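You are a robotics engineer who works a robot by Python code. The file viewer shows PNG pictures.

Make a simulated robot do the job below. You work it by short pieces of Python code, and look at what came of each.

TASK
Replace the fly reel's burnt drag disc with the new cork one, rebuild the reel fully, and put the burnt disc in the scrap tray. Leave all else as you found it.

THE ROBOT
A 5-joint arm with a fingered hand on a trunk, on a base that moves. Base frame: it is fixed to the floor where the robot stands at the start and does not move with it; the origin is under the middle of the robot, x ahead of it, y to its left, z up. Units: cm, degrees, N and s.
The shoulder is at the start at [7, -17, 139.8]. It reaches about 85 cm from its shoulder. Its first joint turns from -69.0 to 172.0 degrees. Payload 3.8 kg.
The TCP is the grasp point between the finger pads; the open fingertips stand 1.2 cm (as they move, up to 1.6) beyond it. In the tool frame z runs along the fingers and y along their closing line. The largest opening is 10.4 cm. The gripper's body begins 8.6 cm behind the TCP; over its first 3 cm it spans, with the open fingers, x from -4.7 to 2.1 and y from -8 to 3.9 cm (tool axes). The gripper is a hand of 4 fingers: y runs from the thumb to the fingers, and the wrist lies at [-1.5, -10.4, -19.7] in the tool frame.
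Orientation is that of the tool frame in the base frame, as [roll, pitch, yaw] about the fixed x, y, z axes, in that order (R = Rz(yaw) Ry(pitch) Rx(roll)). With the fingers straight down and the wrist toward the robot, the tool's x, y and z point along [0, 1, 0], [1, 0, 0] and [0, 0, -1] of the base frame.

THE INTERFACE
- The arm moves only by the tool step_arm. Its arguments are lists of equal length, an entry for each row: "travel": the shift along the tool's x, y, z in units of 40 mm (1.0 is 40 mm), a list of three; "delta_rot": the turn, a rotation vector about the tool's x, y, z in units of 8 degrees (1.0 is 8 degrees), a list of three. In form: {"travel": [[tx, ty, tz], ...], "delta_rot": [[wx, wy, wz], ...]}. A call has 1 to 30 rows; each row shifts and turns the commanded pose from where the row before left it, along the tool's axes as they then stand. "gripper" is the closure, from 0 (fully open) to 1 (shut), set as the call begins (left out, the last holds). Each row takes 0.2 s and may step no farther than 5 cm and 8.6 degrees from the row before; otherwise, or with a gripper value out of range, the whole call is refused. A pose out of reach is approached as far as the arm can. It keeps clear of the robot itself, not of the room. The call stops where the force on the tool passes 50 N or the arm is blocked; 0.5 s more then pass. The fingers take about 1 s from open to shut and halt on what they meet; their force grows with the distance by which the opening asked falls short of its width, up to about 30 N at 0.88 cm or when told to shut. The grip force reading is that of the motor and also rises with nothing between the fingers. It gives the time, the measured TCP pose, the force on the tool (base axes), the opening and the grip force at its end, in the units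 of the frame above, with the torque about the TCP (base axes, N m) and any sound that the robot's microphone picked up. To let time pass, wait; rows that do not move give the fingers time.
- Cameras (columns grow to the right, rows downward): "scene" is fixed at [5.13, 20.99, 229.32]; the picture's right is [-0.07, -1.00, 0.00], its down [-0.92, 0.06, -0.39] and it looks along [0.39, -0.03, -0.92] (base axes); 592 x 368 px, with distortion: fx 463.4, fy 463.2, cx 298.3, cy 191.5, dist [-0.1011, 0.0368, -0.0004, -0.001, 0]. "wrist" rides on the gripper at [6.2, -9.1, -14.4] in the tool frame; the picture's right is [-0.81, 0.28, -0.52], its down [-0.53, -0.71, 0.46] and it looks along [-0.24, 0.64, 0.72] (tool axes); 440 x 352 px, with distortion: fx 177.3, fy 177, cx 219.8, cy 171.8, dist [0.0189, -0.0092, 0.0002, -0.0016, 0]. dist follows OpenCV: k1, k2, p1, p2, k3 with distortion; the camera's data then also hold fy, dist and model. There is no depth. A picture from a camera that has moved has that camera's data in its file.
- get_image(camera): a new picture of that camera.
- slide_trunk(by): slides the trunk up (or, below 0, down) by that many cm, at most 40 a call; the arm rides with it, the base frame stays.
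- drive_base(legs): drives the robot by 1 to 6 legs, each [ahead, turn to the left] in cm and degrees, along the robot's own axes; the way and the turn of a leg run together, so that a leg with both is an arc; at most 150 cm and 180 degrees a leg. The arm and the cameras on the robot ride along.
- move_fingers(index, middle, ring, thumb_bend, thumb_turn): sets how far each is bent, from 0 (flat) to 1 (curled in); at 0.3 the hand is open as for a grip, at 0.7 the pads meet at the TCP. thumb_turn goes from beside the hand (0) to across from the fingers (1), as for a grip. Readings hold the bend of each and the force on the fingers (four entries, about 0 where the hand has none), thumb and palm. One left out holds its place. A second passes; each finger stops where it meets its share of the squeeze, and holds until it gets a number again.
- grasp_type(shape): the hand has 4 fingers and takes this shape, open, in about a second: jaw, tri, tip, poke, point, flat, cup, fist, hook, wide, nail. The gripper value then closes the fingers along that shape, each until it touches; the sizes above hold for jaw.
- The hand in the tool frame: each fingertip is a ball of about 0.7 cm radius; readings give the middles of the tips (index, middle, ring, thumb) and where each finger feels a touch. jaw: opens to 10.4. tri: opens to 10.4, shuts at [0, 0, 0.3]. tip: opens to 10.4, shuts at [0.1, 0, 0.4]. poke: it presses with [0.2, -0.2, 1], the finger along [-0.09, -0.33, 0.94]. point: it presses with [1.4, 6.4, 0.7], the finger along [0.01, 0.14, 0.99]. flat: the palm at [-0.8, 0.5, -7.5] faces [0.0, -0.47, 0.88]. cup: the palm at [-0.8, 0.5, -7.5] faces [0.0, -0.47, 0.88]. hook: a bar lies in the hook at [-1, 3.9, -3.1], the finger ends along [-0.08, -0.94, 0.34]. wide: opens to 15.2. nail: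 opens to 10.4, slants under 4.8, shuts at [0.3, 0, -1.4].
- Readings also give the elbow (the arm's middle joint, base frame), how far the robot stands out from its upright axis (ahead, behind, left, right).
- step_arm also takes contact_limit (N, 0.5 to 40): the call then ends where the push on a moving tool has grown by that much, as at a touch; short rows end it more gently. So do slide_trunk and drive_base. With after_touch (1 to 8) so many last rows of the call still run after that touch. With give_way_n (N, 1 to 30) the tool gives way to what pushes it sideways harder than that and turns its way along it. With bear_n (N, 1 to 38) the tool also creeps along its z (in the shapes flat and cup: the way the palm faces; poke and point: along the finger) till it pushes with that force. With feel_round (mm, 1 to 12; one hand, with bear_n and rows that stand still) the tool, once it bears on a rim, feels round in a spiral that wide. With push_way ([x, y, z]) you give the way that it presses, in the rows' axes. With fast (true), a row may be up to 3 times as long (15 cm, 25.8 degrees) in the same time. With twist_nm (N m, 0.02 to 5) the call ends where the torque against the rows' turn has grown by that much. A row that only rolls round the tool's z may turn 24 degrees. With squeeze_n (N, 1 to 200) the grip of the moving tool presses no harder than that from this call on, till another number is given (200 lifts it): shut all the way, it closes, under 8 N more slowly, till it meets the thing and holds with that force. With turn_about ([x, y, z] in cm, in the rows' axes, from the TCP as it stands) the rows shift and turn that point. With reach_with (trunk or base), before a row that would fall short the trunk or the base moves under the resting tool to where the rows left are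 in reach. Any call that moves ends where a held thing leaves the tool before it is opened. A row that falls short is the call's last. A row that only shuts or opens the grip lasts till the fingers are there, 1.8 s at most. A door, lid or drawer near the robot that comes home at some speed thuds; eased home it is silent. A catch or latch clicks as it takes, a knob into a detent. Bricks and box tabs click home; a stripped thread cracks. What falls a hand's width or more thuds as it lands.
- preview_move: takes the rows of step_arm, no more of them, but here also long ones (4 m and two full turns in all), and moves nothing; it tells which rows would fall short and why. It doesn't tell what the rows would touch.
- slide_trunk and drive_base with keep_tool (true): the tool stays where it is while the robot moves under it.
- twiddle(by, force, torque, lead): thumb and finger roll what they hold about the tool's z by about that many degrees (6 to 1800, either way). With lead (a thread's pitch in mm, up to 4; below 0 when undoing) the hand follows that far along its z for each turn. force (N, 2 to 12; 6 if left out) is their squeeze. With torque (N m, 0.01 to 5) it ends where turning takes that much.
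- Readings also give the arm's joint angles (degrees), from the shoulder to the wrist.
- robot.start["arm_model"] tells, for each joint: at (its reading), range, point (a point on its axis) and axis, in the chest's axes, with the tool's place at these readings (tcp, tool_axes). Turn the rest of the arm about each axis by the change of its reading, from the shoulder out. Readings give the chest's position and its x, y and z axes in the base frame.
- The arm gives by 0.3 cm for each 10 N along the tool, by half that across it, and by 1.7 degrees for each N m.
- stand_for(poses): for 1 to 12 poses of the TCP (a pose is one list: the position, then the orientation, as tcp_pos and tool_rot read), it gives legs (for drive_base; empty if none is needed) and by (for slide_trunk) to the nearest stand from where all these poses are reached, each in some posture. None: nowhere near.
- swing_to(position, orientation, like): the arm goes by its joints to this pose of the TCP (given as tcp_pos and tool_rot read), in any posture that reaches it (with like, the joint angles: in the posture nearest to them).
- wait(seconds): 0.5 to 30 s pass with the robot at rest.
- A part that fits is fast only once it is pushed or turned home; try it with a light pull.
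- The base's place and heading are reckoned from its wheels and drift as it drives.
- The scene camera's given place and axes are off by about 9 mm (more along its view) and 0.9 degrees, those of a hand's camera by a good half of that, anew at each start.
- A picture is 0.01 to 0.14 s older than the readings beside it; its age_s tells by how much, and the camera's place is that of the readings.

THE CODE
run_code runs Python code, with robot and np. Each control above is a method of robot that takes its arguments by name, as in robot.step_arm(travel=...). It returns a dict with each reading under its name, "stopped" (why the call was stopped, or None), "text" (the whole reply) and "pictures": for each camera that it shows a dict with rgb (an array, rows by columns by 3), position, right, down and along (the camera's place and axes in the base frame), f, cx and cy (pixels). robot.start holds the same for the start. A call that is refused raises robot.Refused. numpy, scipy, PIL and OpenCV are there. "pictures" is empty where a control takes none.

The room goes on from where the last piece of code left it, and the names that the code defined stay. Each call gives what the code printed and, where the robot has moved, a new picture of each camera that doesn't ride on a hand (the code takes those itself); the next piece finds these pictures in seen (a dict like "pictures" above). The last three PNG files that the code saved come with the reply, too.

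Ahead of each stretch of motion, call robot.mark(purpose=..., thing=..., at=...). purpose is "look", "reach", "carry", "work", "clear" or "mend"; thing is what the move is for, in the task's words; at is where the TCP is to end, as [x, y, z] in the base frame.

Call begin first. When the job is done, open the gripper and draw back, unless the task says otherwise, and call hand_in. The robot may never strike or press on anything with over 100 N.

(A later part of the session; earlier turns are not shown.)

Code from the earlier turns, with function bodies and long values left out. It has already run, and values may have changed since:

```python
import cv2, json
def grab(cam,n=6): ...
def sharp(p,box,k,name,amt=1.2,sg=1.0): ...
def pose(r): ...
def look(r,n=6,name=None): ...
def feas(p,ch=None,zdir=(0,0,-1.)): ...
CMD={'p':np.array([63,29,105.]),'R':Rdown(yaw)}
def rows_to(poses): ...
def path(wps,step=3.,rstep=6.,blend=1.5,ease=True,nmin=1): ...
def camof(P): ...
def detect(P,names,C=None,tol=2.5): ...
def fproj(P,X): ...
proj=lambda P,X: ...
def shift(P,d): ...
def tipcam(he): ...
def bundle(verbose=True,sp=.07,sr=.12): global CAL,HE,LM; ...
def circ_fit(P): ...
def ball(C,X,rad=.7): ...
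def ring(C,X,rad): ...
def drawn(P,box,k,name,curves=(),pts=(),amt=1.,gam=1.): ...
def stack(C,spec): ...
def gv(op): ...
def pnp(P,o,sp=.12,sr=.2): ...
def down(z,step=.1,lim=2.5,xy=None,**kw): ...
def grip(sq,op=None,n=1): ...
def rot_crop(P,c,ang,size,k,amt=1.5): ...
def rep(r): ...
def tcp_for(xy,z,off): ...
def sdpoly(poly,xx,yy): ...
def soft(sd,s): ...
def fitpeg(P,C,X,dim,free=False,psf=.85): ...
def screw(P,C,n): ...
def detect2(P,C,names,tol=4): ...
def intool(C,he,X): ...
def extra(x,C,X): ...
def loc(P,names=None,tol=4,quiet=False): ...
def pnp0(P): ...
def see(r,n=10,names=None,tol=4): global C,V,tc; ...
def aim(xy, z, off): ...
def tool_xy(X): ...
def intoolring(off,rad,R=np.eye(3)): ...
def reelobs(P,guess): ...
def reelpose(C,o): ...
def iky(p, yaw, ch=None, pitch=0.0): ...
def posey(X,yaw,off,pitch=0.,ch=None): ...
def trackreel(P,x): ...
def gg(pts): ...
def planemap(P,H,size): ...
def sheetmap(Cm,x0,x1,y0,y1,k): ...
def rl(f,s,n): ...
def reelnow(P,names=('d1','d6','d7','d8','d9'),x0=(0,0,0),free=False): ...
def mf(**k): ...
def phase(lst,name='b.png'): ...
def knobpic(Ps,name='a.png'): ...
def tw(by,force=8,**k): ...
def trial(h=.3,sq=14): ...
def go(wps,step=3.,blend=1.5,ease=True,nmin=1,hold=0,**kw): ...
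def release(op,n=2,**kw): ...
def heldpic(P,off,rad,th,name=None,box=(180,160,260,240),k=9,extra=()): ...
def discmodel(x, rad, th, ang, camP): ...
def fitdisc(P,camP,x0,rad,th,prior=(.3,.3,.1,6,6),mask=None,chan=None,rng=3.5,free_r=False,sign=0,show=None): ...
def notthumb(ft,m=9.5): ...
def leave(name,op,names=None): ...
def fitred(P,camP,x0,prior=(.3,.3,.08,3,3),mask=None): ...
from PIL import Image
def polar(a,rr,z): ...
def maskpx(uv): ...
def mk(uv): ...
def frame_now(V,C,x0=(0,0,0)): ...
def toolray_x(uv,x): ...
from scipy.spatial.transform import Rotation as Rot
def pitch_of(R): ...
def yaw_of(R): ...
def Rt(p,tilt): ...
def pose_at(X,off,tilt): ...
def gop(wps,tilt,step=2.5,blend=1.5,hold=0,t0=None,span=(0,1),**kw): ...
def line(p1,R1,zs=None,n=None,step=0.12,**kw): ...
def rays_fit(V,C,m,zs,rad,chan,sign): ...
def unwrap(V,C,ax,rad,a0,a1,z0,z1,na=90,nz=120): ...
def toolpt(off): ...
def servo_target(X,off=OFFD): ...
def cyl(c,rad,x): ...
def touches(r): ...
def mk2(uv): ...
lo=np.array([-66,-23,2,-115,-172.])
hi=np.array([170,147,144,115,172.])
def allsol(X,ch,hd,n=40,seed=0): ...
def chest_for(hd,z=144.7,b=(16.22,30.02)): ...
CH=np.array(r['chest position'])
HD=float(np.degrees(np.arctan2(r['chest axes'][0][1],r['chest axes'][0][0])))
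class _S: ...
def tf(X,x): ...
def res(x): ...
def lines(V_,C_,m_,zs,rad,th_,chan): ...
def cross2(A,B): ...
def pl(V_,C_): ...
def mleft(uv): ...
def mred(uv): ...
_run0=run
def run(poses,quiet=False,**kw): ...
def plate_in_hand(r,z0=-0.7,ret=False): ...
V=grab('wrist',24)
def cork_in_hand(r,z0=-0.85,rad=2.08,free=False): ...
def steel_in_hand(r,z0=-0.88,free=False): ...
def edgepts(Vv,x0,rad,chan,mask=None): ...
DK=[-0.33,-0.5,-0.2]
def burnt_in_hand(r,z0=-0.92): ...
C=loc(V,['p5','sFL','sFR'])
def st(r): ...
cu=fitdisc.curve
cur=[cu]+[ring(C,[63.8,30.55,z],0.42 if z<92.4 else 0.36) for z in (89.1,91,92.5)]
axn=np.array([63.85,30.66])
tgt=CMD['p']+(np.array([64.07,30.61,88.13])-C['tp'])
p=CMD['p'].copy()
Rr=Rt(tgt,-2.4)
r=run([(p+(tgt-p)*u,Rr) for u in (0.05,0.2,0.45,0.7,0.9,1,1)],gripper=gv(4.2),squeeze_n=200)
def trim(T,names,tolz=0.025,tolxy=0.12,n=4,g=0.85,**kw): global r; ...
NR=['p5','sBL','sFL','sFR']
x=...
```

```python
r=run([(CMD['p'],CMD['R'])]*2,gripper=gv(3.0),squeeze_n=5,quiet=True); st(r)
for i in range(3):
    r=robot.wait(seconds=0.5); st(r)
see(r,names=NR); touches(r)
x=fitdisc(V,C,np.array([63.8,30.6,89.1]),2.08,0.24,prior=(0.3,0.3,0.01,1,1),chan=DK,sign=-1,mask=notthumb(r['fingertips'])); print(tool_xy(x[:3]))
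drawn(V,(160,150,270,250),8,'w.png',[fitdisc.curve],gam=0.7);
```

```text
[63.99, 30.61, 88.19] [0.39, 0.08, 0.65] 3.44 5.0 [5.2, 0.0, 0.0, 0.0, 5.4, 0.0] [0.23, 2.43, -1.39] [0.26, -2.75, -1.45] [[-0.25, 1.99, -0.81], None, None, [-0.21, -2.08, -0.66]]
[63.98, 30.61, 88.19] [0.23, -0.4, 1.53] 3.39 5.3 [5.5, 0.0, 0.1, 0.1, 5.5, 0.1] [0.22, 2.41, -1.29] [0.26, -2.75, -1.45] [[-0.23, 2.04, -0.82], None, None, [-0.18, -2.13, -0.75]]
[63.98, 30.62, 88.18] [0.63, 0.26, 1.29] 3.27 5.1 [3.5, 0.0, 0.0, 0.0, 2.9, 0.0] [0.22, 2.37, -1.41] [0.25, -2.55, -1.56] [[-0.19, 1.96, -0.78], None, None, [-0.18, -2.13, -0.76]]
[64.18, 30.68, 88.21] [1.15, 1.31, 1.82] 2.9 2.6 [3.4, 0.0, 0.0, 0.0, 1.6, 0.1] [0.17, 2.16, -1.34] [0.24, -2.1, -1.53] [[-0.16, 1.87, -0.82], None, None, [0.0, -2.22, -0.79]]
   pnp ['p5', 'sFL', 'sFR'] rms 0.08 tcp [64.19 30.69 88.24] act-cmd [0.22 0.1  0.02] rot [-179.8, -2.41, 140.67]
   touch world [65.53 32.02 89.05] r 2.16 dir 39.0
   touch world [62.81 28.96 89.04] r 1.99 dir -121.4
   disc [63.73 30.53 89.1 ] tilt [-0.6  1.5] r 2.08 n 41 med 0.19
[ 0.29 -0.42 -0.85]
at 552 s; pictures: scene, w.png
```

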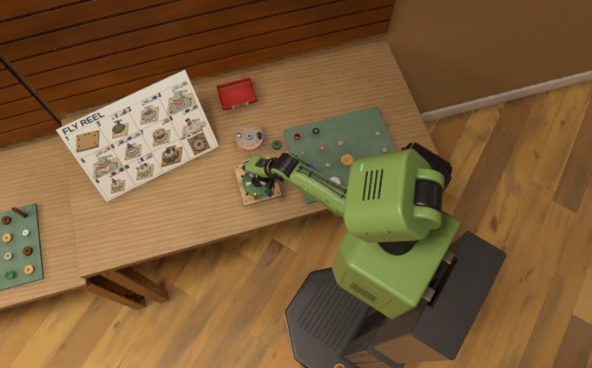

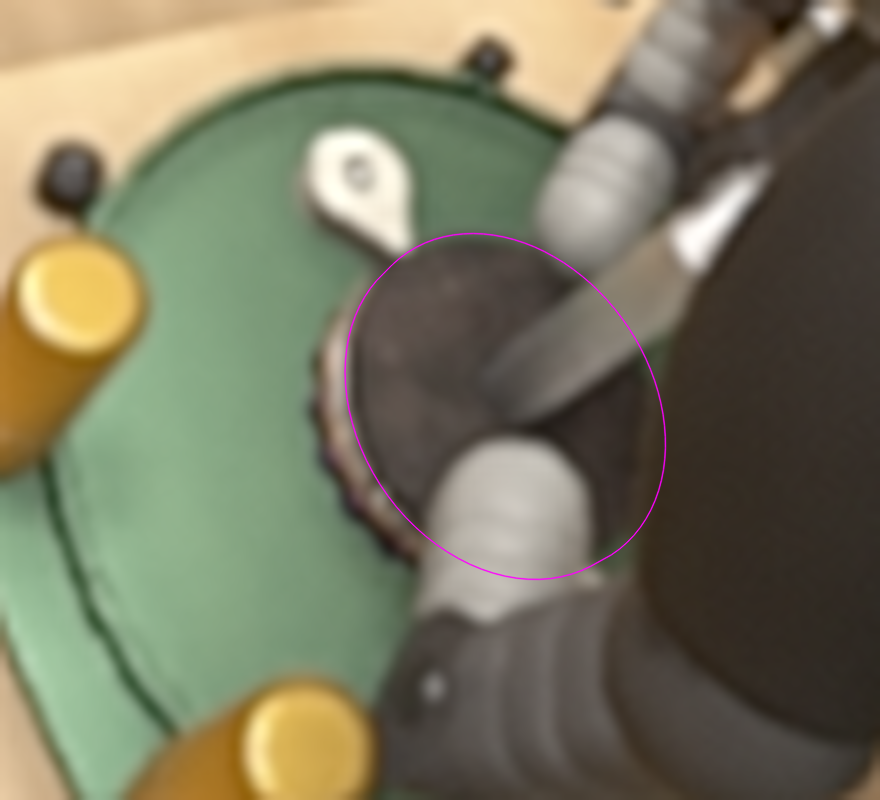

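```python
robot.mark(purpose="carry",thing="burnt drag disc",at=[63.85,30.5,89.4])
r=robot.wait(seconds=0.5); st(r)
r=line(CMD['p']+[-0.1,-0.1,1.2],CMD['R'],step=0.15); st(r)
for i in range(2):
    r=robot.wait(seconds=0.5); st(r)
see(r,names=NR); touches(r)
x=burnt_in_hand(r)
drawn(V,(160,150,270,250),8,'w.png',[fitdisc.curve],gam=0.7);
```

```text
[64.18, 30.68, 88.23] [2.15, 1.83, 1.71] 2.9 1.8 [1.6, 0.1, 0.0, 0.0, 2.9, 0.0] [0.17, 2.16, -1.34] [0.12, -2.23, -1.6] [[-0.3, 1.83, -0.71], None, None, [-0.13, -2.25, -0.88]]
t 553.5 stop stopped in row 5: the held thing left the tool; the commanded pose is  | tcp [63.9  30.49 88.38] [-179.7, -2.4, 140.7] cmd [63.9  30.49 88.38] 140.7 | F [0.6, 0.4, -0.3] | open 3.17 gf 0.2 ff [0.8, 0.0, 0.0, 0.0, 0.0, 0.0] ch 144.58
    {'touch': [[-0.06, 2.05, -0.78], None, None, None]}
[63.9, 30.49, 88.38] [0.6, 0.4, -0.3] 3.17 0.2 [0.8, 0.0, 0.0, 0.0, 0.0, 0.0] [0.25, 2.28, -1.36] [0.08, -2.35, -1.39] [[-0.06, 2.05, -0.78], None, None, None]
[63.94, 30.52, 88.42] [0.57, 1.06, -0.03] 3.03 0.0 [1.4, 0.0, 0.1, 0.1, 0.0, 0.0] [0.22, 2.21, -1.44] [0.08, -2.35, -1.39] [[0.0, 1.87, -0.79], None, None, None]
[63.94, 30.52, 88.41] [0.99, 1.0, 0.25] 3.03 0.1 [1.6, 0.0, 0.0, 0.0, 0.0, 0.0] [0.22, 2.21, -1.44] [0.08, -2.35, -1.39] [[0.12, 1.88, -0.66], None, None, None]
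   pnp ['p5', 'sFL', 'sFR'] rms 0.08 tcp [64.11 30.58 88.46] act-cmd [0.21 0.09 0.08] rot [-179.83, -2.44, 140.67]
   touch world [65.23 32.1  89.12] r 2.00 dir 46.1
   disc [ 0.34 -0.39 -0.92] tilt [ 0.1 -3.4] r 2.08 n 40 med 0.14
at 555 s; pictures: scene, w.png
```

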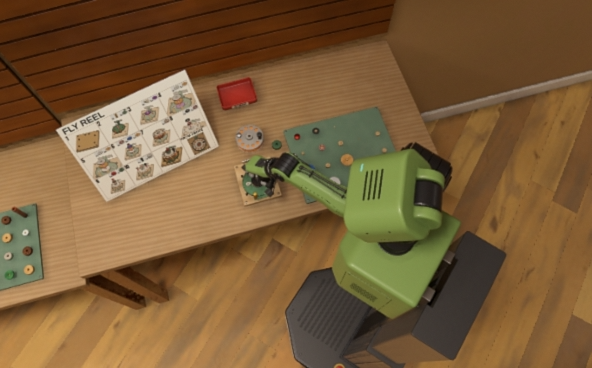

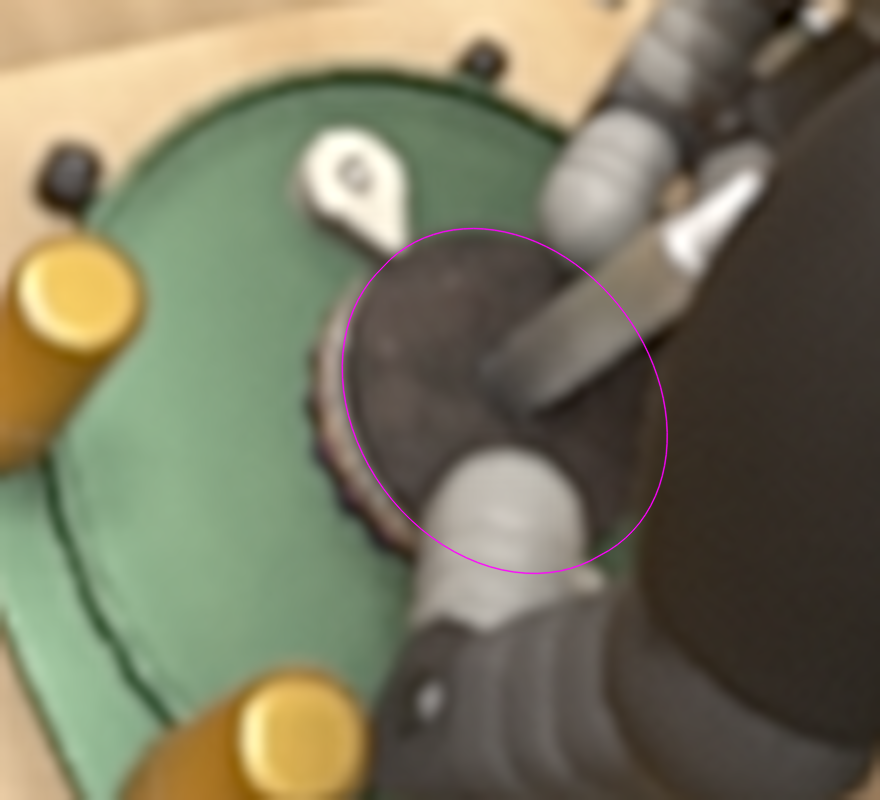

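```python
T=np.array([64.0,30.51,88.07])
tgt=CMD['p']+(T-C['tp']); print(tgt)
robot.mark(purpose="mend",thing="burnt drag disc",at=list(tgt))
p=CMD['p'].copy(); Rr=Rt(tgt,-2.4)
r=run([(p+(tgt-p)*u,Rr) for u in (0.0,0.3,0.7,1,1)],gripper=gv(4.1),squeeze_n=200)
see(r,names=NR)
trim(T,NR,tolz=0.03,tolxy=0.15,n=2)
x=fitdisc(V,C,np.array([63.8,30.6,89.12]),2.08,0.24,prior=(0.3,0.3,0.01,0.3,0.3),chan=DK,sign=-1,mask=notthumb(r['fingertips'])); print(tool_xy(x[:3]),r['fingertips'])
drawn(V,(160,150,270,250),8,'w.png',[fitdisc.curve,ring(C,[axn[0],axn[1],89.1],0.42)],gam=0.7);
```

```text
[63.78747099 30.41589879 87.98841176]
t 555.8 stop  | tcp [63.73 30.35 88.1 ] [-179.9, -2.4, 140.7] cmd [63.79 30.42 87.99] 140.4 | F [0.7, -0.3, 0.2] | open 4.17 gf 0.0 ff [0.1, 0.1, 0.0, 0.0, 0.0, 0.0] ch 144.58
   pnp ['p5', 'sFL', 'sFR'] rms 0.11 tcp [63.88 30.5  88.01] act-cmd [0.1  0.08 0.03] rot [-179.79, -2.55, 140.7]
   pnp ['p5', 'sFL', 'sFR'] rms 0.11 tcp [63.89 30.49 88.15] act-cmd [0.   0.06 0.12] rot [-179.93, -2.54, 140.71]
   pnp ['p5', 'sFL', 'sFR'] rms 0.07 tcp [64.02 30.44 88.04] act-cmd [ 0.03 -0.01  0.08] rot [-179.85, -2.45, 140.66]
   disc [63.75 30.52 89.12] tilt [-0.1  0.1] r 2.08 n 41 med 0.15
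[ 0.3  -0.11 -1.06] [[0.17, 2.78, -1.41], [-0.91, -0.32, -4.75], [-2.49, -0.61, -5.51], [0.15, -2.87, -1.58]]
at 557 s; pictures: scene, w.png
```

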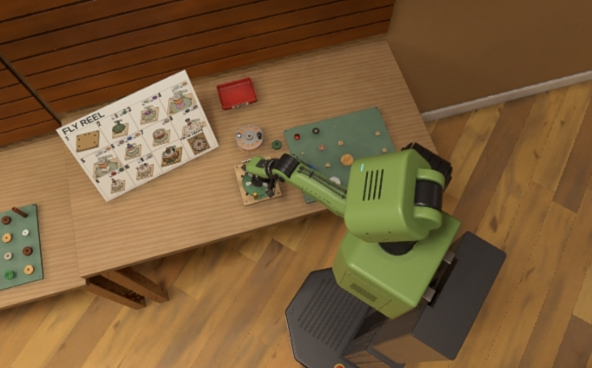

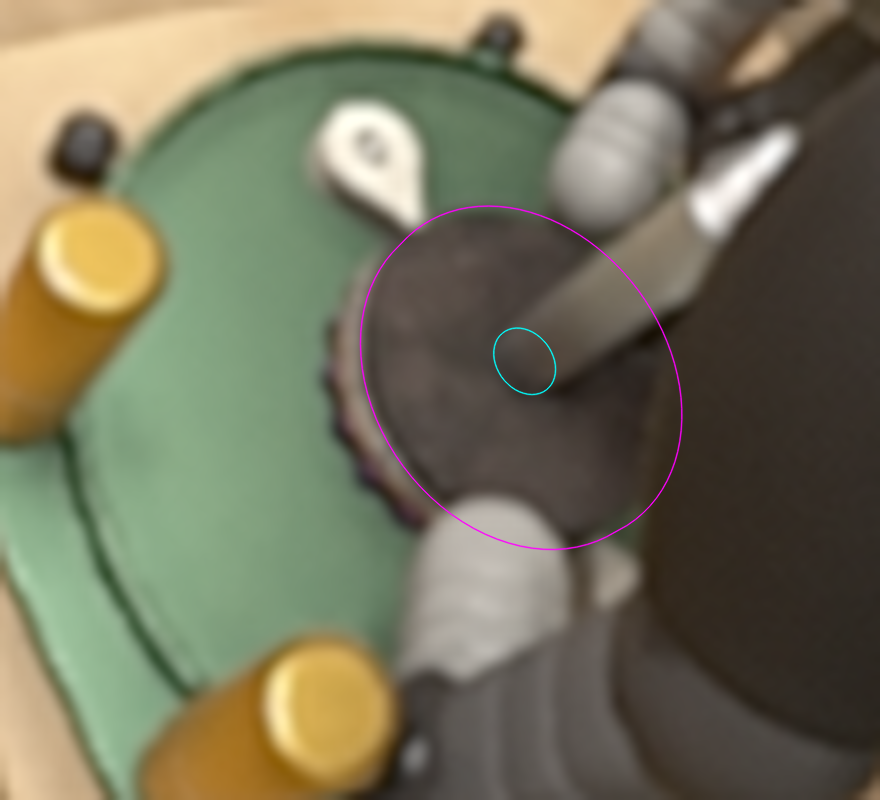

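```python
r=run([(CMD['p'],CMD['R'])]*2,gripper=gv(2.7),squeeze_n=8,quiet=True); st(r)
for i in range(2):
    r=robot.wait(seconds=0.5); st(r)
see(r,names=NR); touches(r)
x=fitdisc(V,C,np.array([63.8,30.6,89.12]),2.08,0.24,prior=(0.3,0.3,0.01,1,1),chan=DK,sign=-1,mask=notthumb(r['fingertips'])); print(tool_xy(x[:3]))
drawn(V,(160,150,270,250),8,'w.png',[fitdisc.curve],gam=0.7);
```

```text
[64.08, 30.38, 88.02] [0.79, 1.13, 0.51] 3.41 7.8 [9.1, 0.0, 0.0, 0.0, 6.4, 0.0] [0.24, 2.37, -1.23] [0.18, -2.49, -1.54] [[0.24, 2.07, -0.74], None, None, [-0.16, -2.05, -0.71]]
[64.08, 30.37, 88.0] [1.14, 1.75, 0.97] 3.41 7.8 [9.8, 0.0, 0.0, 0.1, 6.3, 0.0] [0.15, 2.53, -1.29] [0.18, -2.49, -1.54] [[0.24, 2.06, -0.79], None, None, [-0.16, -2.04, -0.8]]
[64.08, 30.37, 88.01] [1.47, 1.94, 0.92] 3.41 8.0 [10.1, 0.0, 0.1, 0.0, 6.3, 0.0] [0.15, 2.53, -1.29] [0.18, -2.49, -1.54] [[0.24, 2.13, -0.75], None, None, [-0.18, -1.96, -0.79]]
   pnp ['p5', 'sFL', 'sFR'] rms 0.08 tcp [64.1  30.51 88.09] act-cmd [0.12 0.06 0.13] rot [-179.85, -2.45, 140.63]
   touch world [65.3  32.29 88.85] r 2.18 dir 48.4
   touch world [63.03 28.86 88.88] r 1.98 dir -114.5
   disc [63.77 30.58 89.12] tilt [-0.3  2.7] r 2.08 n 37 med 0.08
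[ 0.35 -0.16 -1.01]
at 559 s; pictures: scene, w.png
```

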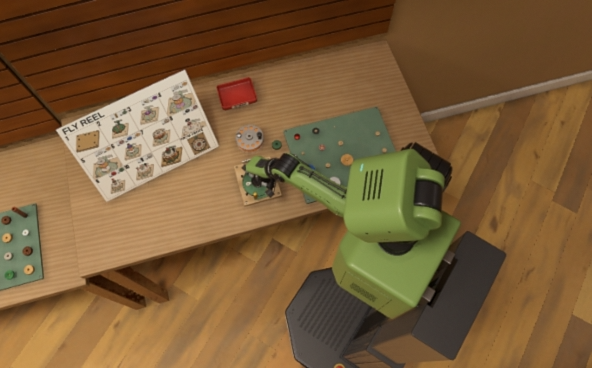

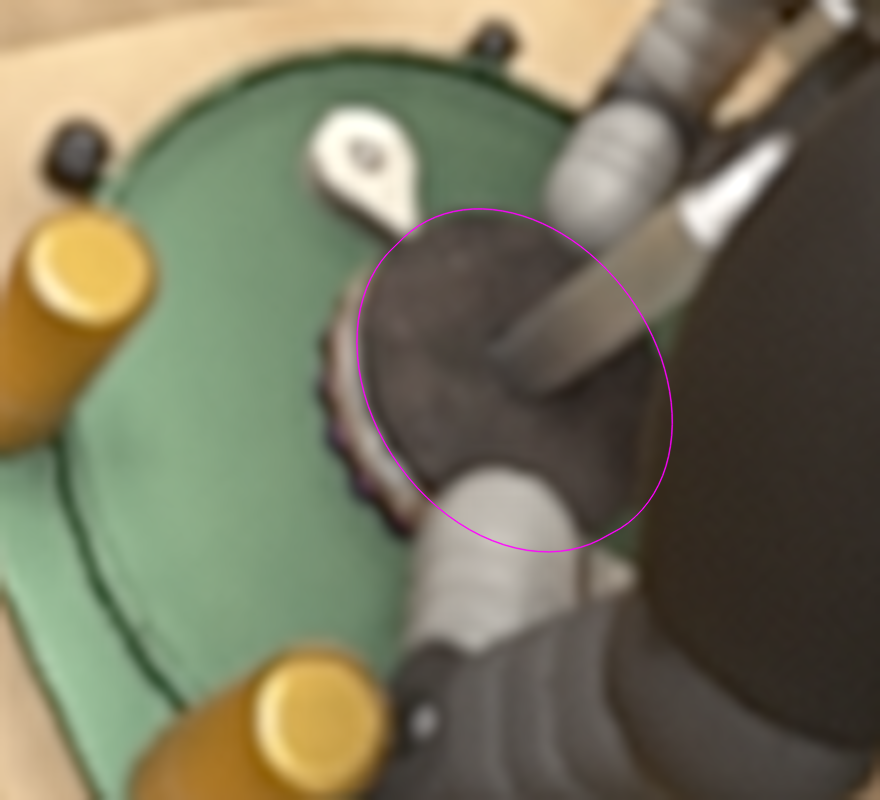

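```python
robot.mark(purpose="carry",thing="burnt drag disc",at=[64.0,30.45,88.8])
r=run([(CMD['p'],CMD['R'])]*1,gripper=gv(3.15),quiet=True); st(r)
r=line(CMD['p']+[0.03,0.05,0.85],CMD['R'],step=0.15); st(r)
r=robot.wait(seconds=0.5); st(r)
see(r,names=NR); touches(r)
x=burnt_in_hand(r)
drawn(V,(160,150,270,250),8,'w.png',[fitdisc.curve],gam=0.7);
```

```text
[64.08, 30.37, 88.01] [1.68, 1.95, 0.93] 3.41 8.5 [10.1, 0.1, 0.0, 0.0, 6.4, 0.0] [0.15, 2.53, -1.29] [0.18, -2.49, -1.54] [[0.16, 2.09, -0.8], None, None, [-0.17, -1.96, -0.83]]
t 561.4 stop  | tcp [64.04 30.53 88.85] [-179.8, -2.2, 140.6] cmd [64.01 30.49 88.81] 140.4 | F [-0.1, -0.5, 0.1] | open 3.22 gf 2.0 ff [12.1, 0.0, 0.0, 0.0, 3.3, 0.0] ch 144.58
    {'touch': [[0.05, 2.09, -0.89], None, None, [-0.26, -1.91, -0.85]]}
[64.04, 30.53, 88.85] [-0.1, -0.5, 0.1] 3.22 2.0 [12.1, 0.0, 0.0, 0.0, 3.3, 0.0] [0.2, 2.3, -1.42] [0.22, -2.49, -1.5] [[0.05, 2.09, -0.89], None, None, [-0.26, -1.91, -0.85]]
[64.04, 30.56, 88.87] [-0.28, -0.56, 0.17] 3.21 2.1 [11.9, 0.0, 0.0, 0.0, 2.1, 0.0] [0.2, 2.3, -1.42] [0.22, -2.49, -1.5] [[0.05, 2.1, -0.83], None, None, [-0.18, -1.95, -0.68]]
   pnp ['p5', 'sFL', 'sFR'] rms 0.05 tcp [64.12 30.55 88.89] act-cmd [0.11 0.06 0.08] rot [-179.82, -2.43, 140.65]
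   touch world [65.44 32.19 89.72] r 2.21 dir 43.8
   touch world [63.05 28.91 89.57] r 1.92 dir -114.7
   disc [ 0.32 -0.12 -0.92] tilt [ 0.1 -6.5] r 2.08 n 34 med 0.07
at 562 s; pictures: scene, w.png
```

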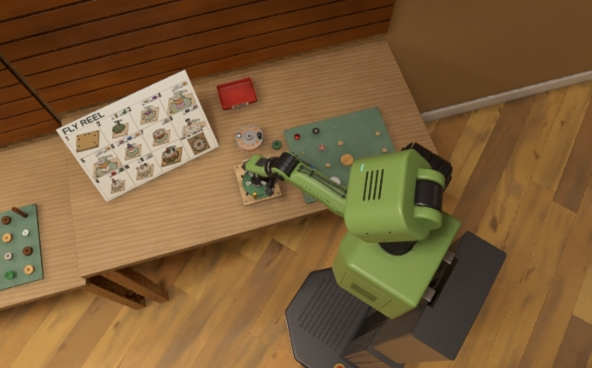

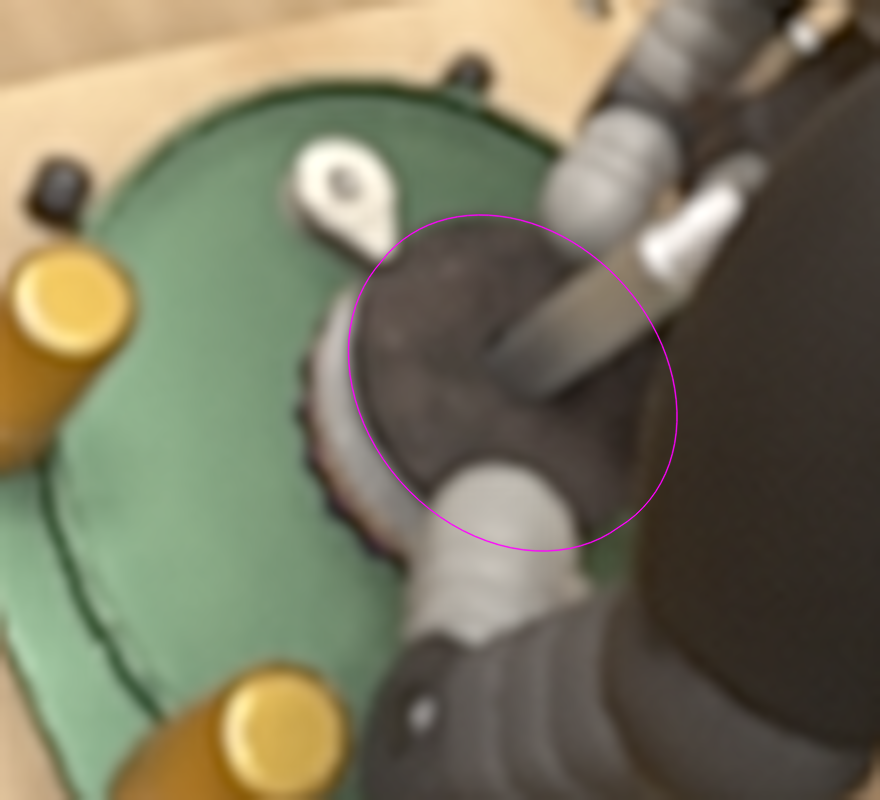

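```python
r=robot.wait(seconds=1.0); st(r)
see(r,names=NR,n=6); x=burnt_in_hand(r)
print(CH,HD)
```

```text
[64.05, 30.57, 88.87] [-0.34, -0.61, -0.29] 3.31 4.7 [11.3, 0.0, 0.0, 0.0, 1.7, 0.1] [0.2, 2.3, -1.42] [0.22, -2.49, -1.5] [[0.13, 2.0, -0.79], None, None, [-0.26, -2.04, -0.84]]
   pnp ['p5', 'sFL', 'sFR'] rms 0.04 tcp [64.12 30.56 88.89] act-cmd [0.11 0.06 0.08] rot [-179.82, -2.45, 140.64]
   disc [ 0.31 -0.11 -0.92] tilt [ 0.4 -7.1] r 2.08 n 35 med 0.07
[ 21.62  -0.83 144.7 ] 52.74965636055256
at 563 s; pictures: scene
```

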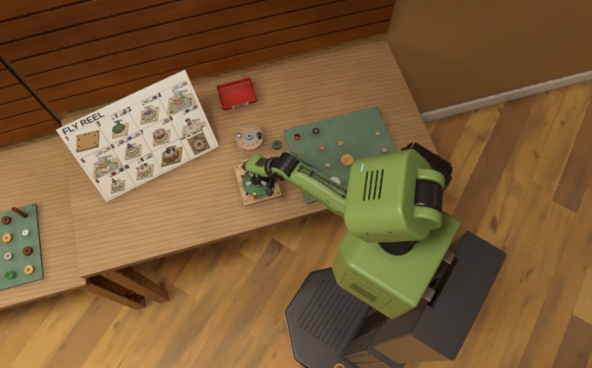

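```python
for X in ([98.2,36.2,86.5],[98.2,36.2,91],[97.6,35.5,86.5],[97.6,35.5,91]):
    print(X,[(ch,round(feas(X,ch)[2],2)) for ch in (124,120,116,112,108)], feas(X,112)[0].round(0), round(feas(X,112)[1],1))
for X in ([64,30.5,94.5],[72,31,96],[78,32,96],[84,33.5,96],[90,35,94]):
    print(X,[(ch,round(feas(X,ch)[2],2),feas(X,ch)[0].round(0).tolist()) for ch in (144.6,130,114)])
print(lo,hi)
sc=seen['scene']; Image.fromarray(sc['rgb'][60:180,200:320]).resize((840,840),Image.LANCZOS).save('w.png')
```

```text
[98.2, 36.2, 86.5] [(124, np.float64(1.67)), (120, np.float64(0.8)), (116, np.float64(0.0)), (112, np.float64(0.0)), (108, np.float64(0.0))] [ 71.  18.  28. -63.  10.] 117.9
[98.2, 36.2, 91] [(124, np.float64(0.96)), (120, np.float64(0.0)), (116, np.float64(0.0)), (112, np.float64(0.0)), (108, np.float64(0.0))] [ 74.  18.  31. -69.   8.] 118.5
[97.6, 35.5, 86.5] [(124, np.float64(0.84)), (120, np.float64(0.0)), (116, np.float64(0.0)), (112, np.float64(0.0)), (108, np.float64(0.0))] [ 67.  18.  37. -68.  12.] 116.3
[97.6, 35.5, 91] [(124, np.float64(0.0)), (120, np.float64(0.0)), (116, np.float64(0.0)), (112, np.float64(0.0)), (108, np.float64(0.0))] [ 70.  19.  39. -74.  10.] 116.9
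[64, 30.5, 94.5] [(144.6, np.float64(0.0), [3.0, -1.0, 99.0, -66.0, -1.0]), (130, np.float64(0.0), [12.0, -1.0, 120.0, -95.0, -2.0]), (114, np.float64(7.81), [36.0, -1.0, 128.0, -115.0, -1.0])]
[72, 31, 96] [(144.6, np.float64(0.0), [12.0, 6.0, 91.0, -66.0, 10.0]), (130, np.float64(0.0), [21.0, 7.0, 110.0, -94.0, 11.0]), (114, np.float64(3.97), [42.0, 7.0, 116.0, -115.0, 9.0])]
[78, 32, 96] [(144.6, np.float64(0.0), [20.0, 9.0, 79.0, -63.0, 15.0]), (130, np.float64(0.0), [27.0, 11.0, 98.0, -90.0, 16.0]), (114, np.float64(0.0), [46.0, 12.0, 104.0, -114.0, 14.0])]
[84, 33.5, 96] [(144.6, np.float64(0.0), [31.0, 11.0, 61.0, -57.0, 16.0]), (130, np.float64(0.0), [35.0, 13.0, 83.0, -83.0, 18.0]), (114, np.float64(0.0), [51.0, 14.0, 89.0, -105.0, 15.0])]
[90, 35, 94] [(144.6, np.float64(0.0), [51.0, 13.0, 17.0, -33.0, 13.0]), (130, np.float64(0.0), [44.0, 15.0, 61.0, -71.0, 18.0]), (114, np.float64(0.0), [57.0, 16.0, 71.0, -92.0, 15.0])]
[ -66.  -23.    2. -115. -172.] [170. 147. 144. 115. 172.]
at 563 s; pictures: w.png
```

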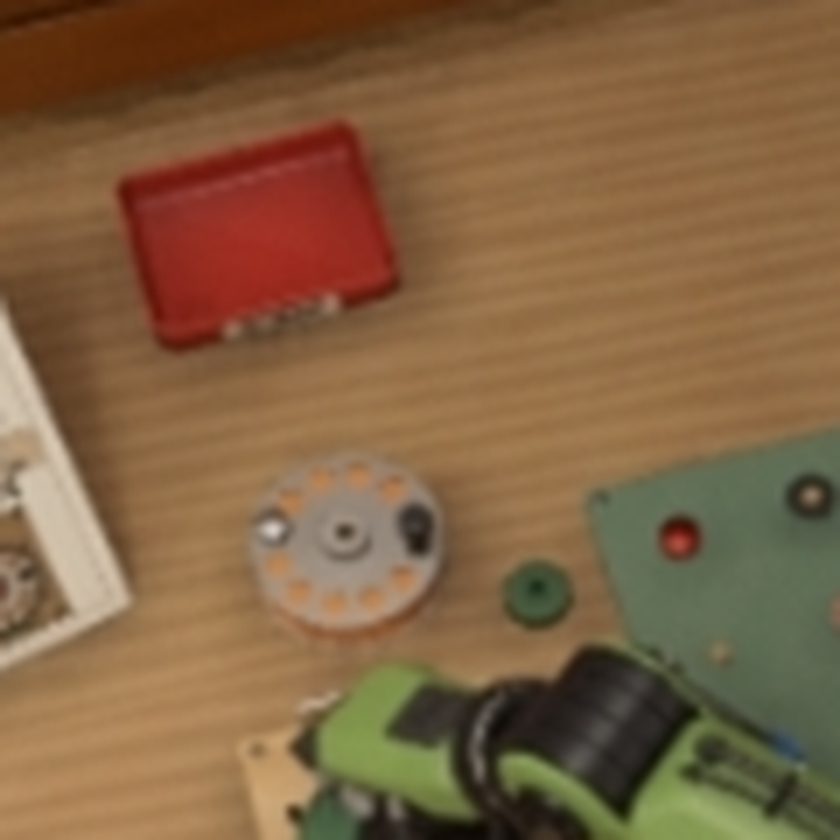

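```python
robot.mark(purpose="carry",thing="burnt drag disc",at=[99.2,34.7,86.6])
q=[64.04,30.5,94.6]
r=line(q,Rt(q,-2.4),step=0.45); st(r)
see(r,names=NR,n=4); x=burnt_in_hand(r)
if not r['stopped']:
    r=gop([[75,32.0,94.8],[88.0,33.6,94.2]],-4.0,step=1.8,blend=2.0); st(r)
    see(r,names=['p2','p3'],n=4); x=burnt_in_hand(r)
Image.fromarray(V['rgb']).resize((880,704),Image.LANCZOS).save('f.png')
```

```text
t 565.9 stop  | tcp [64.08 30.46 94.72] [-179.9, -2.2, 140.6] cmd [64.04 30.5  94.6 ] 140.2 | F [0.1, 0.0, -0.2] | open 3.2 gf 2.4 ff [11.7, 0.0, 0.0, 0.0, 2.4, 0.0] ch 144.58
    {'touch': [[0.08, 2.14, -0.8], None, None, [-0.21, -1.94, -0.74]]}
[64.08, 30.46, 94.72] [0.1, 0.0, -0.2] 3.2 2.4 [11.7, 0.0, 0.0, 0.0, 2.4, 0.0] [0.2, 2.3, -1.42] [0.22, -2.49, -1.5] [[0.08, 2.14, -0.8], None, None, [-0.21, -1.94, -0.74]]
   pnp ['p5', 'sBL', 'sFL', 'sFR'] rms 0.04 tcp [64.21 30.51 94.66] act-cmd [0.17 0.01 0.06] rot [-179.89, -2.38, 140.63]
   disc [ 0.21  0.15 -0.59] tilt [ -0.4 -11.1] r 2.08 n 44 med 0.10
t 570.1 stop  | tcp [88.22 33.64 94.16] [-179.8, -3.8, 116.0] cmd [88.  33.6 94.2] 115.5 | F [0.3, -0.2, -0.1] | open 3.2 gf 1.9 ff [11.2, 0.0, 0.1, 0.0, 2.5, 0.1] ch 144.58
    {'touch': [[0.13, 2.05, -0.81], None, None, [-0.24, -1.96, -0.7]]}
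[88.22, 33.64, 94.16] [0.3, -0.2, -0.1] 3.2 1.9 [11.2, 0.0, 0.1, 0.0, 2.5, 0.1] [0.2, 2.3, -1.42] [0.22, -2.49, -1.5] [[0.13, 2.05, -0.81], None, None, [-0.24, -1.96, -0.7]]
   pnp [] rms 9.00 tcp [88.14 33.67 94.05] act-cmd [ 0.14  0.07 -0.15] rot [-179.84, -3.83, 116.0]
   disc [ 0.31 -0.04 -0.92] tilt [  3.  -11.5] r 2.08 n 44 med 0.18
at 570 s; pictures: scene, f.png
```

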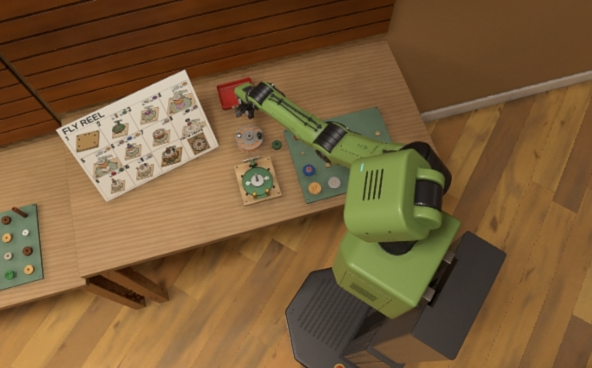

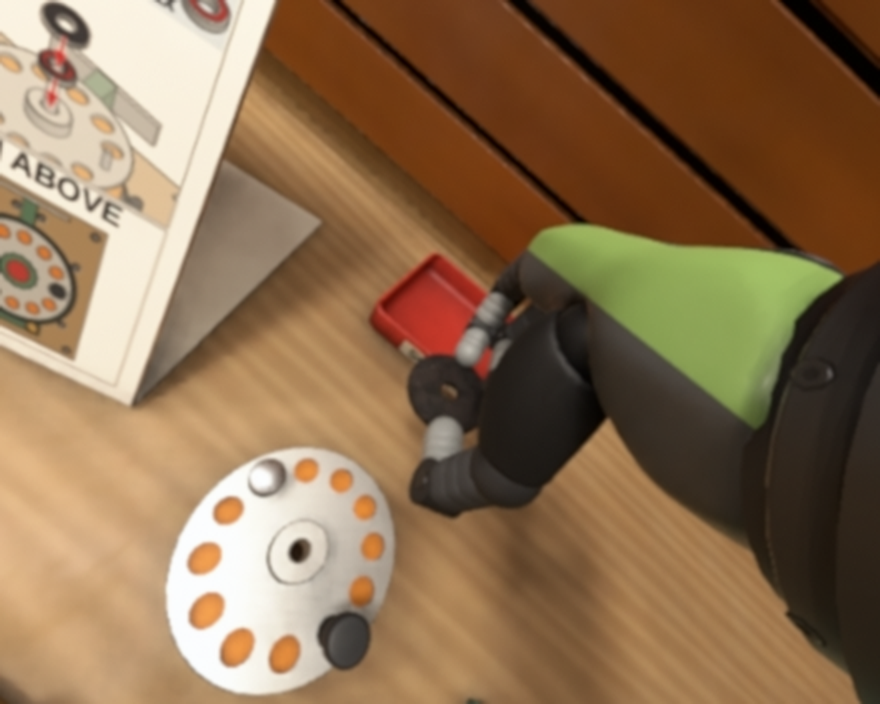

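```python
VSP=V
r=robot.slide_trunk(by=-22.3,keep_tool=True); print(r['stopped'],r['tcp_pos'],r['tool_rot'],r['chest position'],r['elbow']); st(r)
CH[2]=r['chest position'][2]-0.05
CMD['p'],CMD['R']=pose(r)
print(feas([99.0,34.6,93.6])[0],feas([99.0,34.6,93.6])[2])
```

```text
None [88.18, 33.67, 94.3] [-179.8, -3.8, 115.9] [21.9, -0.8, 144.58] [59.5, 8.1, 120.62]
[88.18, 33.67, 94.3] [-0.6, 1.2, 0.7] 3.2 2.6 [11.3, 0.1, 0.0, 0.0, 2.4, 0.0] [0.2, 2.3, -1.42] [0.22, -2.49, -1.5] [[0.1, 2.19, -0.79], None, None, [-0.19, -1.89, -0.78]]
[ 53.53668969  15.62663836  17.         -35.58227902  16.53297364] 6.69373368888049
at 572 s; pictures: scene
```

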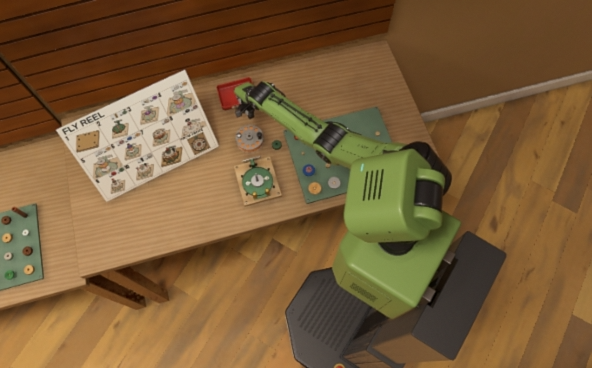

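```python
print(r['text'])
```

```text
time: 572.3
tcp_pos: [88.18, 33.67, 94.3]
tool_rot: [-179.8, -3.8, 115.9]
contact_force: [-0.6, 1.2, 0.7]
torque: [-0.02, -0.02, 0.01]
opening: 3.2
gripper_force: 2.6
shape: nail
bend: [0.7, 0.96, 0.98, 0.5, 1.0]
finger forces: [11.3, 0.1, 0.0, 0.0, 2.4, 0.0]
fingertips: [[0.2, 2.3, -1.42], [-0.94, -0.41, -5.18], [-2.44, -0.59, -6.0], [0.22, -2.49, -1.5]]
touch: [[0.1, 2.19, -0.79], -, -, [-0.19, -1.89, -0.78]]
joint angles: [38.3, 12.9, 0.0, 43.1, 0.0, -46.3, 23.3]
elbow: [59.5, 8.1, 120.62]
out of reach, approached as far as the arm can: row 1
trunk travel left (down, up): [-90.0, 4.0]
robot x, y, heading: [21.65, -0.81, 52.8]
stands out: [73.7, 27.2, 30.9, 37.9]
chest position: [21.9, -0.8, 144.58]
chest axes: [[0.605, 0.7962, -0.0001], [-0.7962, 0.605, 0.0002], [0.0002, -0.0001, 1.0]]
at 572 s; pictures: none, as the robot has not moved
```

```python
CH[2]=144.55
for z in (112,114,116,118):
    q,yw,e,R_=feas([99.1,34.6,z]); print(z,q.round(0),round(yw,1),round(e,2))
T=np.array([99.1,34.6,116.0])
P=[q[0] for q in path([T],step=2.2,blend=1.5)]
t0=pitch_of(CMD['R'])
poses=[(p,Rt(p,t0+(-5-t0)*(i+1)/len(P))) for i,p in enumerate(P)]
Tt,Ww=rows_to(poses); print(robot.preview_move(travel=Tt,delta_rot=Ww)['text'])
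```

```text
112 [ 70.  19.  15. -49.  10.] 117.3 0.18
114 [ 70.  19.  20. -55.  11.] 116.2 0.0
116 [ 69.  19.  26. -59.  11.] 115.7 0.0
118 [ 69.  19.  29. -63.  11.] 115.6 0.0
every row is in reach
fingertips at the last pose, as now bent (base frame): [[101.1, 35.4, 117.3], [99.0, 33.2, 121.0], [99.3, 31.5, 121.7], [96.6, 33.9, 117.4]]
at 572 s; pictures: scene
```

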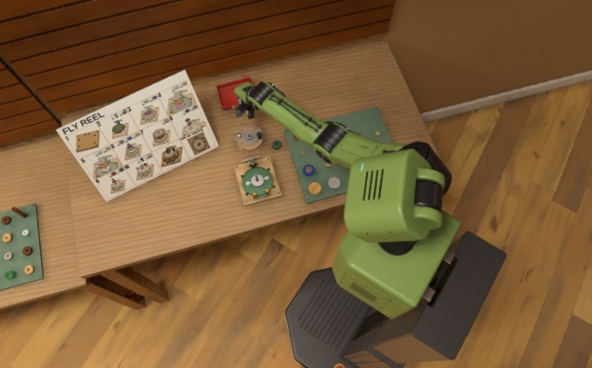

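```python
def bp(Cc,uv,z):
    K=np.array([[Cc['f'],0,Cc['cx']],[0,Cc.get('fy',Cc['f']),Cc['cy']],[0,0,1]])
    n=cv2.undistortPoints(np.array([[uv]],float),K,np.array(Cc['dist'],float))[0,0]
    d=n[0]*np.array(Cc['right'])+n[1]*np.array(Cc['down'])+np.array(Cc['along']); o=np.array(Cc['position'])
    return o+d*(z-o[2])/d[2]
dep=np.array([0.974,0.225]); lat=np.array([-0.225,0.974])
for uv,z in (((230,123),86.1),((250,137),86.1),((217,128),88.5),((186,158),88.5)):
    X=bp(V['C'],uv,z); print(uv,X.round(1),'depth %.1f lat %.1f'%(X[:2]@dep,X[:2]@lat))
```

```text
(230, 123) [108.8  44.7  86.1] depth 116.0 lat 19.1
(250, 137) [110.8  39.8  86.1] depth 116.9 lat 13.8
(217, 128) [101.5  43.7  88.5] depth 108.7 lat 19.7
(186, 158) [92.1 41.3 88.5] depth 99.0 lat 19.5
at 572 s; pictures: none, as the robot has not moved
```

```python
r=run(poses); st(r)
if not r['stopped']:
    r=robot.slide_trunk(by=-26.5); print(r['stopped'],r['tcp_pos'],r['tool_rot'],r['chest position'],r['elbow']); st(r)
    dz=r['chest position'][2]-0.03-CH[2]; CH[2]+=dz; CMD['p']=CMD['p']+[0,0,dz]
grab('wrist',1);V=look(r,6);C=pnp0(V);V['C']=C
Image.fromarray(V['rgb']).resize((880,704),Image.LANCZOS).save('f.png')
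sharp(V,(140,110,320,300),5,'w.png')
```

```text
t 575.8 stop  | tcp [ 98.84  34.73 116.04] [179.9, -5.0, 107.8] cmd [ 99.1  34.6 116. ] 108.0 | F [-1.1, -0.4, 0.2] | open 3.2 gf 2.8 ff [11.2, 0.1, 0.0, 0.0, 2.3, 0.1] ch 144.58
    {'touch': [[0.12, 2.12, -0.78], None, None, [-0.17, -1.87, -0.82]]}
[98.84, 34.73, 116.04] [-1.1, -0.4, 0.2] 3.2 2.8 [11.2, 0.1, 0.0, 0.0, 2.3, 0.1] [0.2, 2.3, -1.42] [0.22, -2.49, -1.5] [[0.12, 2.12, -0.78], None, None, [-0.17, -1.87, -0.82]]
None [98.86, 34.72, 89.65] [179.9, -5.2, 107.8] [21.93, -0.87, 118.38] [66.72, 11.65, 107.57]
[98.86, 34.72, 89.65] [1.0, 0.0, -1.1] 3.2 2.8 [11.3, 0.0, 0.0, 0.0, 2.3, 0.0] [0.2, 2.3, -1.42] [0.22, -2.49, -1.5] [[0.1, 2.09, -0.73], None, None, [-0.17, -1.96, -0.81]]
at 580 s; pictures: scene, f.png, w.png
```

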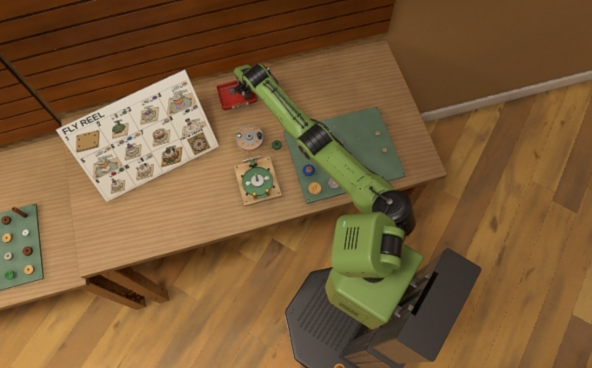

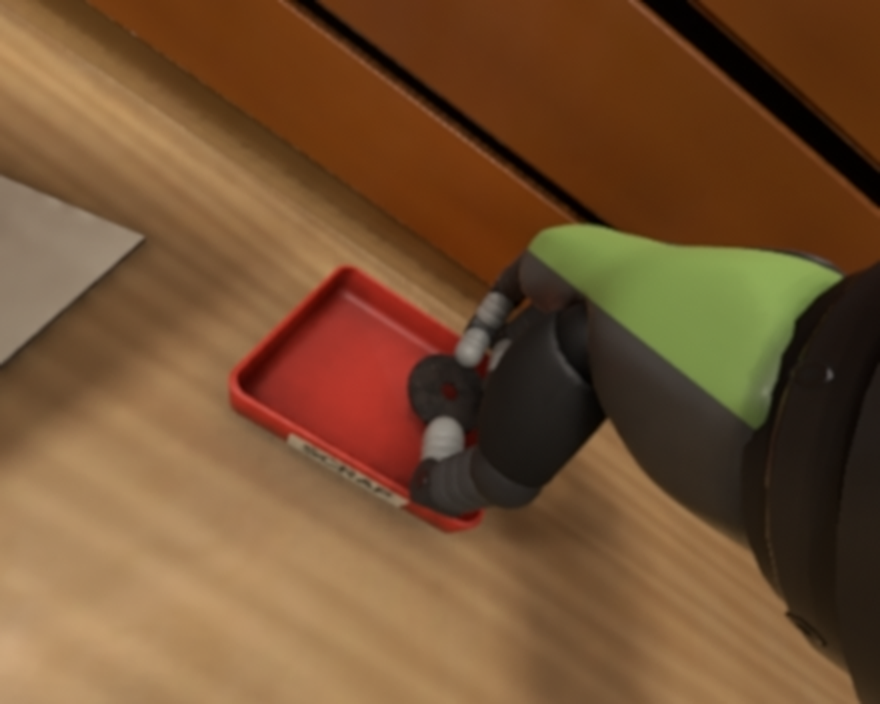

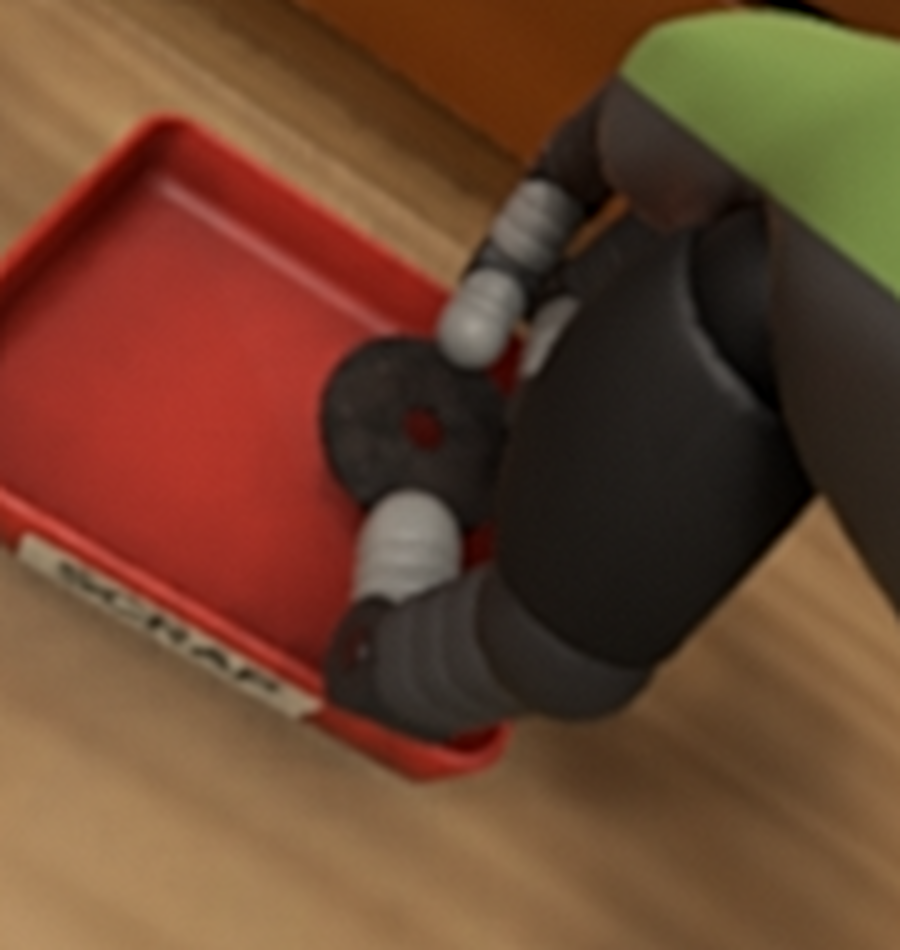

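```python
def tri2(obs):
    A=np.zeros((3,3));b=np.zeros(3)
    for Cc,uv in obs:
        o=np.array(Cc['position']);d=bp(Cc,uv,80)-o;d/=np.linalg.norm(d);M=np.eye(3)-np.outer(d,d);A+=M;b+=M@o
    return np.linalg.solve(A,b)
for nm,a,b in (('FL',(186.5,156.5),(116.5,190)),('BL',(217.5,128.5),(172.5,134))):
    X=tri2([(VSP['C'],a),(C,b)]);print(nm,X.round(2),'depth %.1f lat %.1f'%(X[:2]@dep,X[:2]@lat))
for uv in ((116.5,190),(172.5,134),(240,257),(180,235),(220,161)):
    X=bp(C,uv,88.4); print(uv,X.round(1),'tool',(C['tR'].T@(X-C['tp'])).round(1))
```

```text
FL [93.84 42.35 86.52] depth 100.9 lat 20.1
BL [102.62  44.05  87.63] depth 109.9 lat 19.8
(116.5, 190) [93.3 41.8 88.4] tool [ 8.5 -3.1  2.1]
(172.5, 134) [102.   43.8  88.4] tool [7.7 5.8 2. ]
(240, 257) [96.5 29.7 88.4] tool [-3.9 -3.7  1. ]
(180, 235) [94.2 35.3 88.4] tool [ 2.1 -4.2  1.5]
(220, 161) [104.   37.6  88.4] tool [1.3 5.8 1.4]
at 580 s; pictures: none, as the robot has not moved
```

```python
T=CMD['p']+0.7*CMD['R'][:,1]+0.4*CMD['R'][:,0]; T[2]=CMD['p'][2]-0.3; print(feas(T)[0],feas(T)[2])
r=line(T,Rt(T,-5),n=2); st(r)
r=robot.slide_trunk(by=-2.8,contact_limit=3); print(r['stopped'],r['tcp_pos'],r['chest position']); st(r)
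dz=r['chest position'][2]-0.03-CH[2]; CH[2]+=dz; CMD['p']=CMD['p']+[0,0,dz]
grab('wrist',1);V=look(r,4);C=pnp0(V);V['C']=C
sharp(V,(110,110,300,300),5,'w.png')
```

```text
[ 82.1694775   19.1056238    2.         -43.36235783   4.35220743] 0.30747078398281735
Traceback (most recent call last):
  File "code258", line 2, in <module>
    r=line(T,Rt(T,-5),n=2); st(r)
             ~~^^^^^^
  File "code134", line 5, in Rt
    p=np.array(p,float); R0=Rfor(p)
                            ~~~~^^^
  File "code14", line 10, in Rfor
    assert e<.05,('unreachable',p,e)
           ^^^^^
AssertionError: ('unreachable', array([99.64218589, 35.19566693, 89.5       ]), np.float64(0.30747078398281735))
at 580 s; pictures: none, as the robot has not moved
```

```python
Rc=CMD['R']; T=CMD['p']+0.65*Rc[:,1]; T[2]=CMD['p'][2]-0.2
# lean the fingers outward by 3 degrees about the tool's x
Rl=Rc@Rot.from_rotvec([-np.radians(3),0,0]).as_matrix()
print('z dir',Rl[:,2].round(3))
q,yw,e,Rf=feas(T,None,Rl[:,2]); print(q.round(0),yw,e,yaw_of(Rc))
Tt,Ww=rows_to([((CMD['p']+T)/2,Rot.from_matrix([Rc,Rf]).mean().as_matrix()),(T,Rf)]); print(robot.preview_move(travel=Tt,delta_rot=Ww)['text'])
```

```text
z dir [ 0.023  0.099 -0.995]
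[ 65.  20.  33. -59.  21.] 109.19969825993499 0.0002369147057960847 108.04014552519233
every row is in reach
fingertips at the last pose, as now bent (base frame): [[101.6, 35.7, 90.9], [99.3, 33.4, 94.4], [99.6, 31.7, 95.1], [97.0, 34.1, 90.7]]
at 580 s; pictures: scene
```

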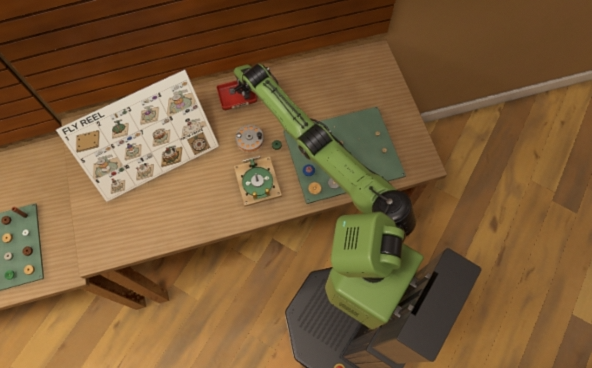

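```python
T2=T.copy(); T2[2]=86.8
q,yw,e,Rf2=feas(T2,None,Rl[:,2]); print(q.round(0),e)
poses=[((CMD['p']+T)/2,Rot.from_matrix([Rc,Rf]).mean().as_matrix()),(T,Rf)]
for z in np.linspace(T[2],86.8,8)[1:]:
    P_=np.r_[T[:2],z]; poses.append((P_,feas(P_,None,Rl[:,2])[3]))
assert e<0.05
r=_run0(poses,contact_limit=3); st(r)
grab('wrist',1);V=look(r,4);C=pnp0(V);V['C']=C
sharp(V,(110,110,300,300),5,'w.png')
```

```text
[ 65.  19.  27. -53.  20.] 0.0008759789884256984
t 582.0 stop stopped in row 9: the force on the tool changed by as much as was aske | tcp [99.56 34.85 87.55] [177.0, -5.0, 109.2] cmd [99.72 34.8  87.55] 109.7 | F [0.8, -0.3, -0.1] | open 3.2 gf 2.9 ff [11.4, 0.0, 0.1, 0.0, 3.7, 0.0] ch 118.37
    {'touch': [[0.09, 2.11, -0.77], None, None, [-0.17, -1.88, -0.84]]}
[99.56, 34.85, 87.55] [0.8, -0.3, -0.1] 3.2 2.9 [11.4, 0.0, 0.1, 0.0, 3.7, 0.0] [0.2, 2.3, -1.42] [0.22, -2.49, -1.5] [[0.09, 2.11, -0.77], None, None, [-0.17, -1.88, -0.84]]
at 582 s; pictures: scene, w.png
```

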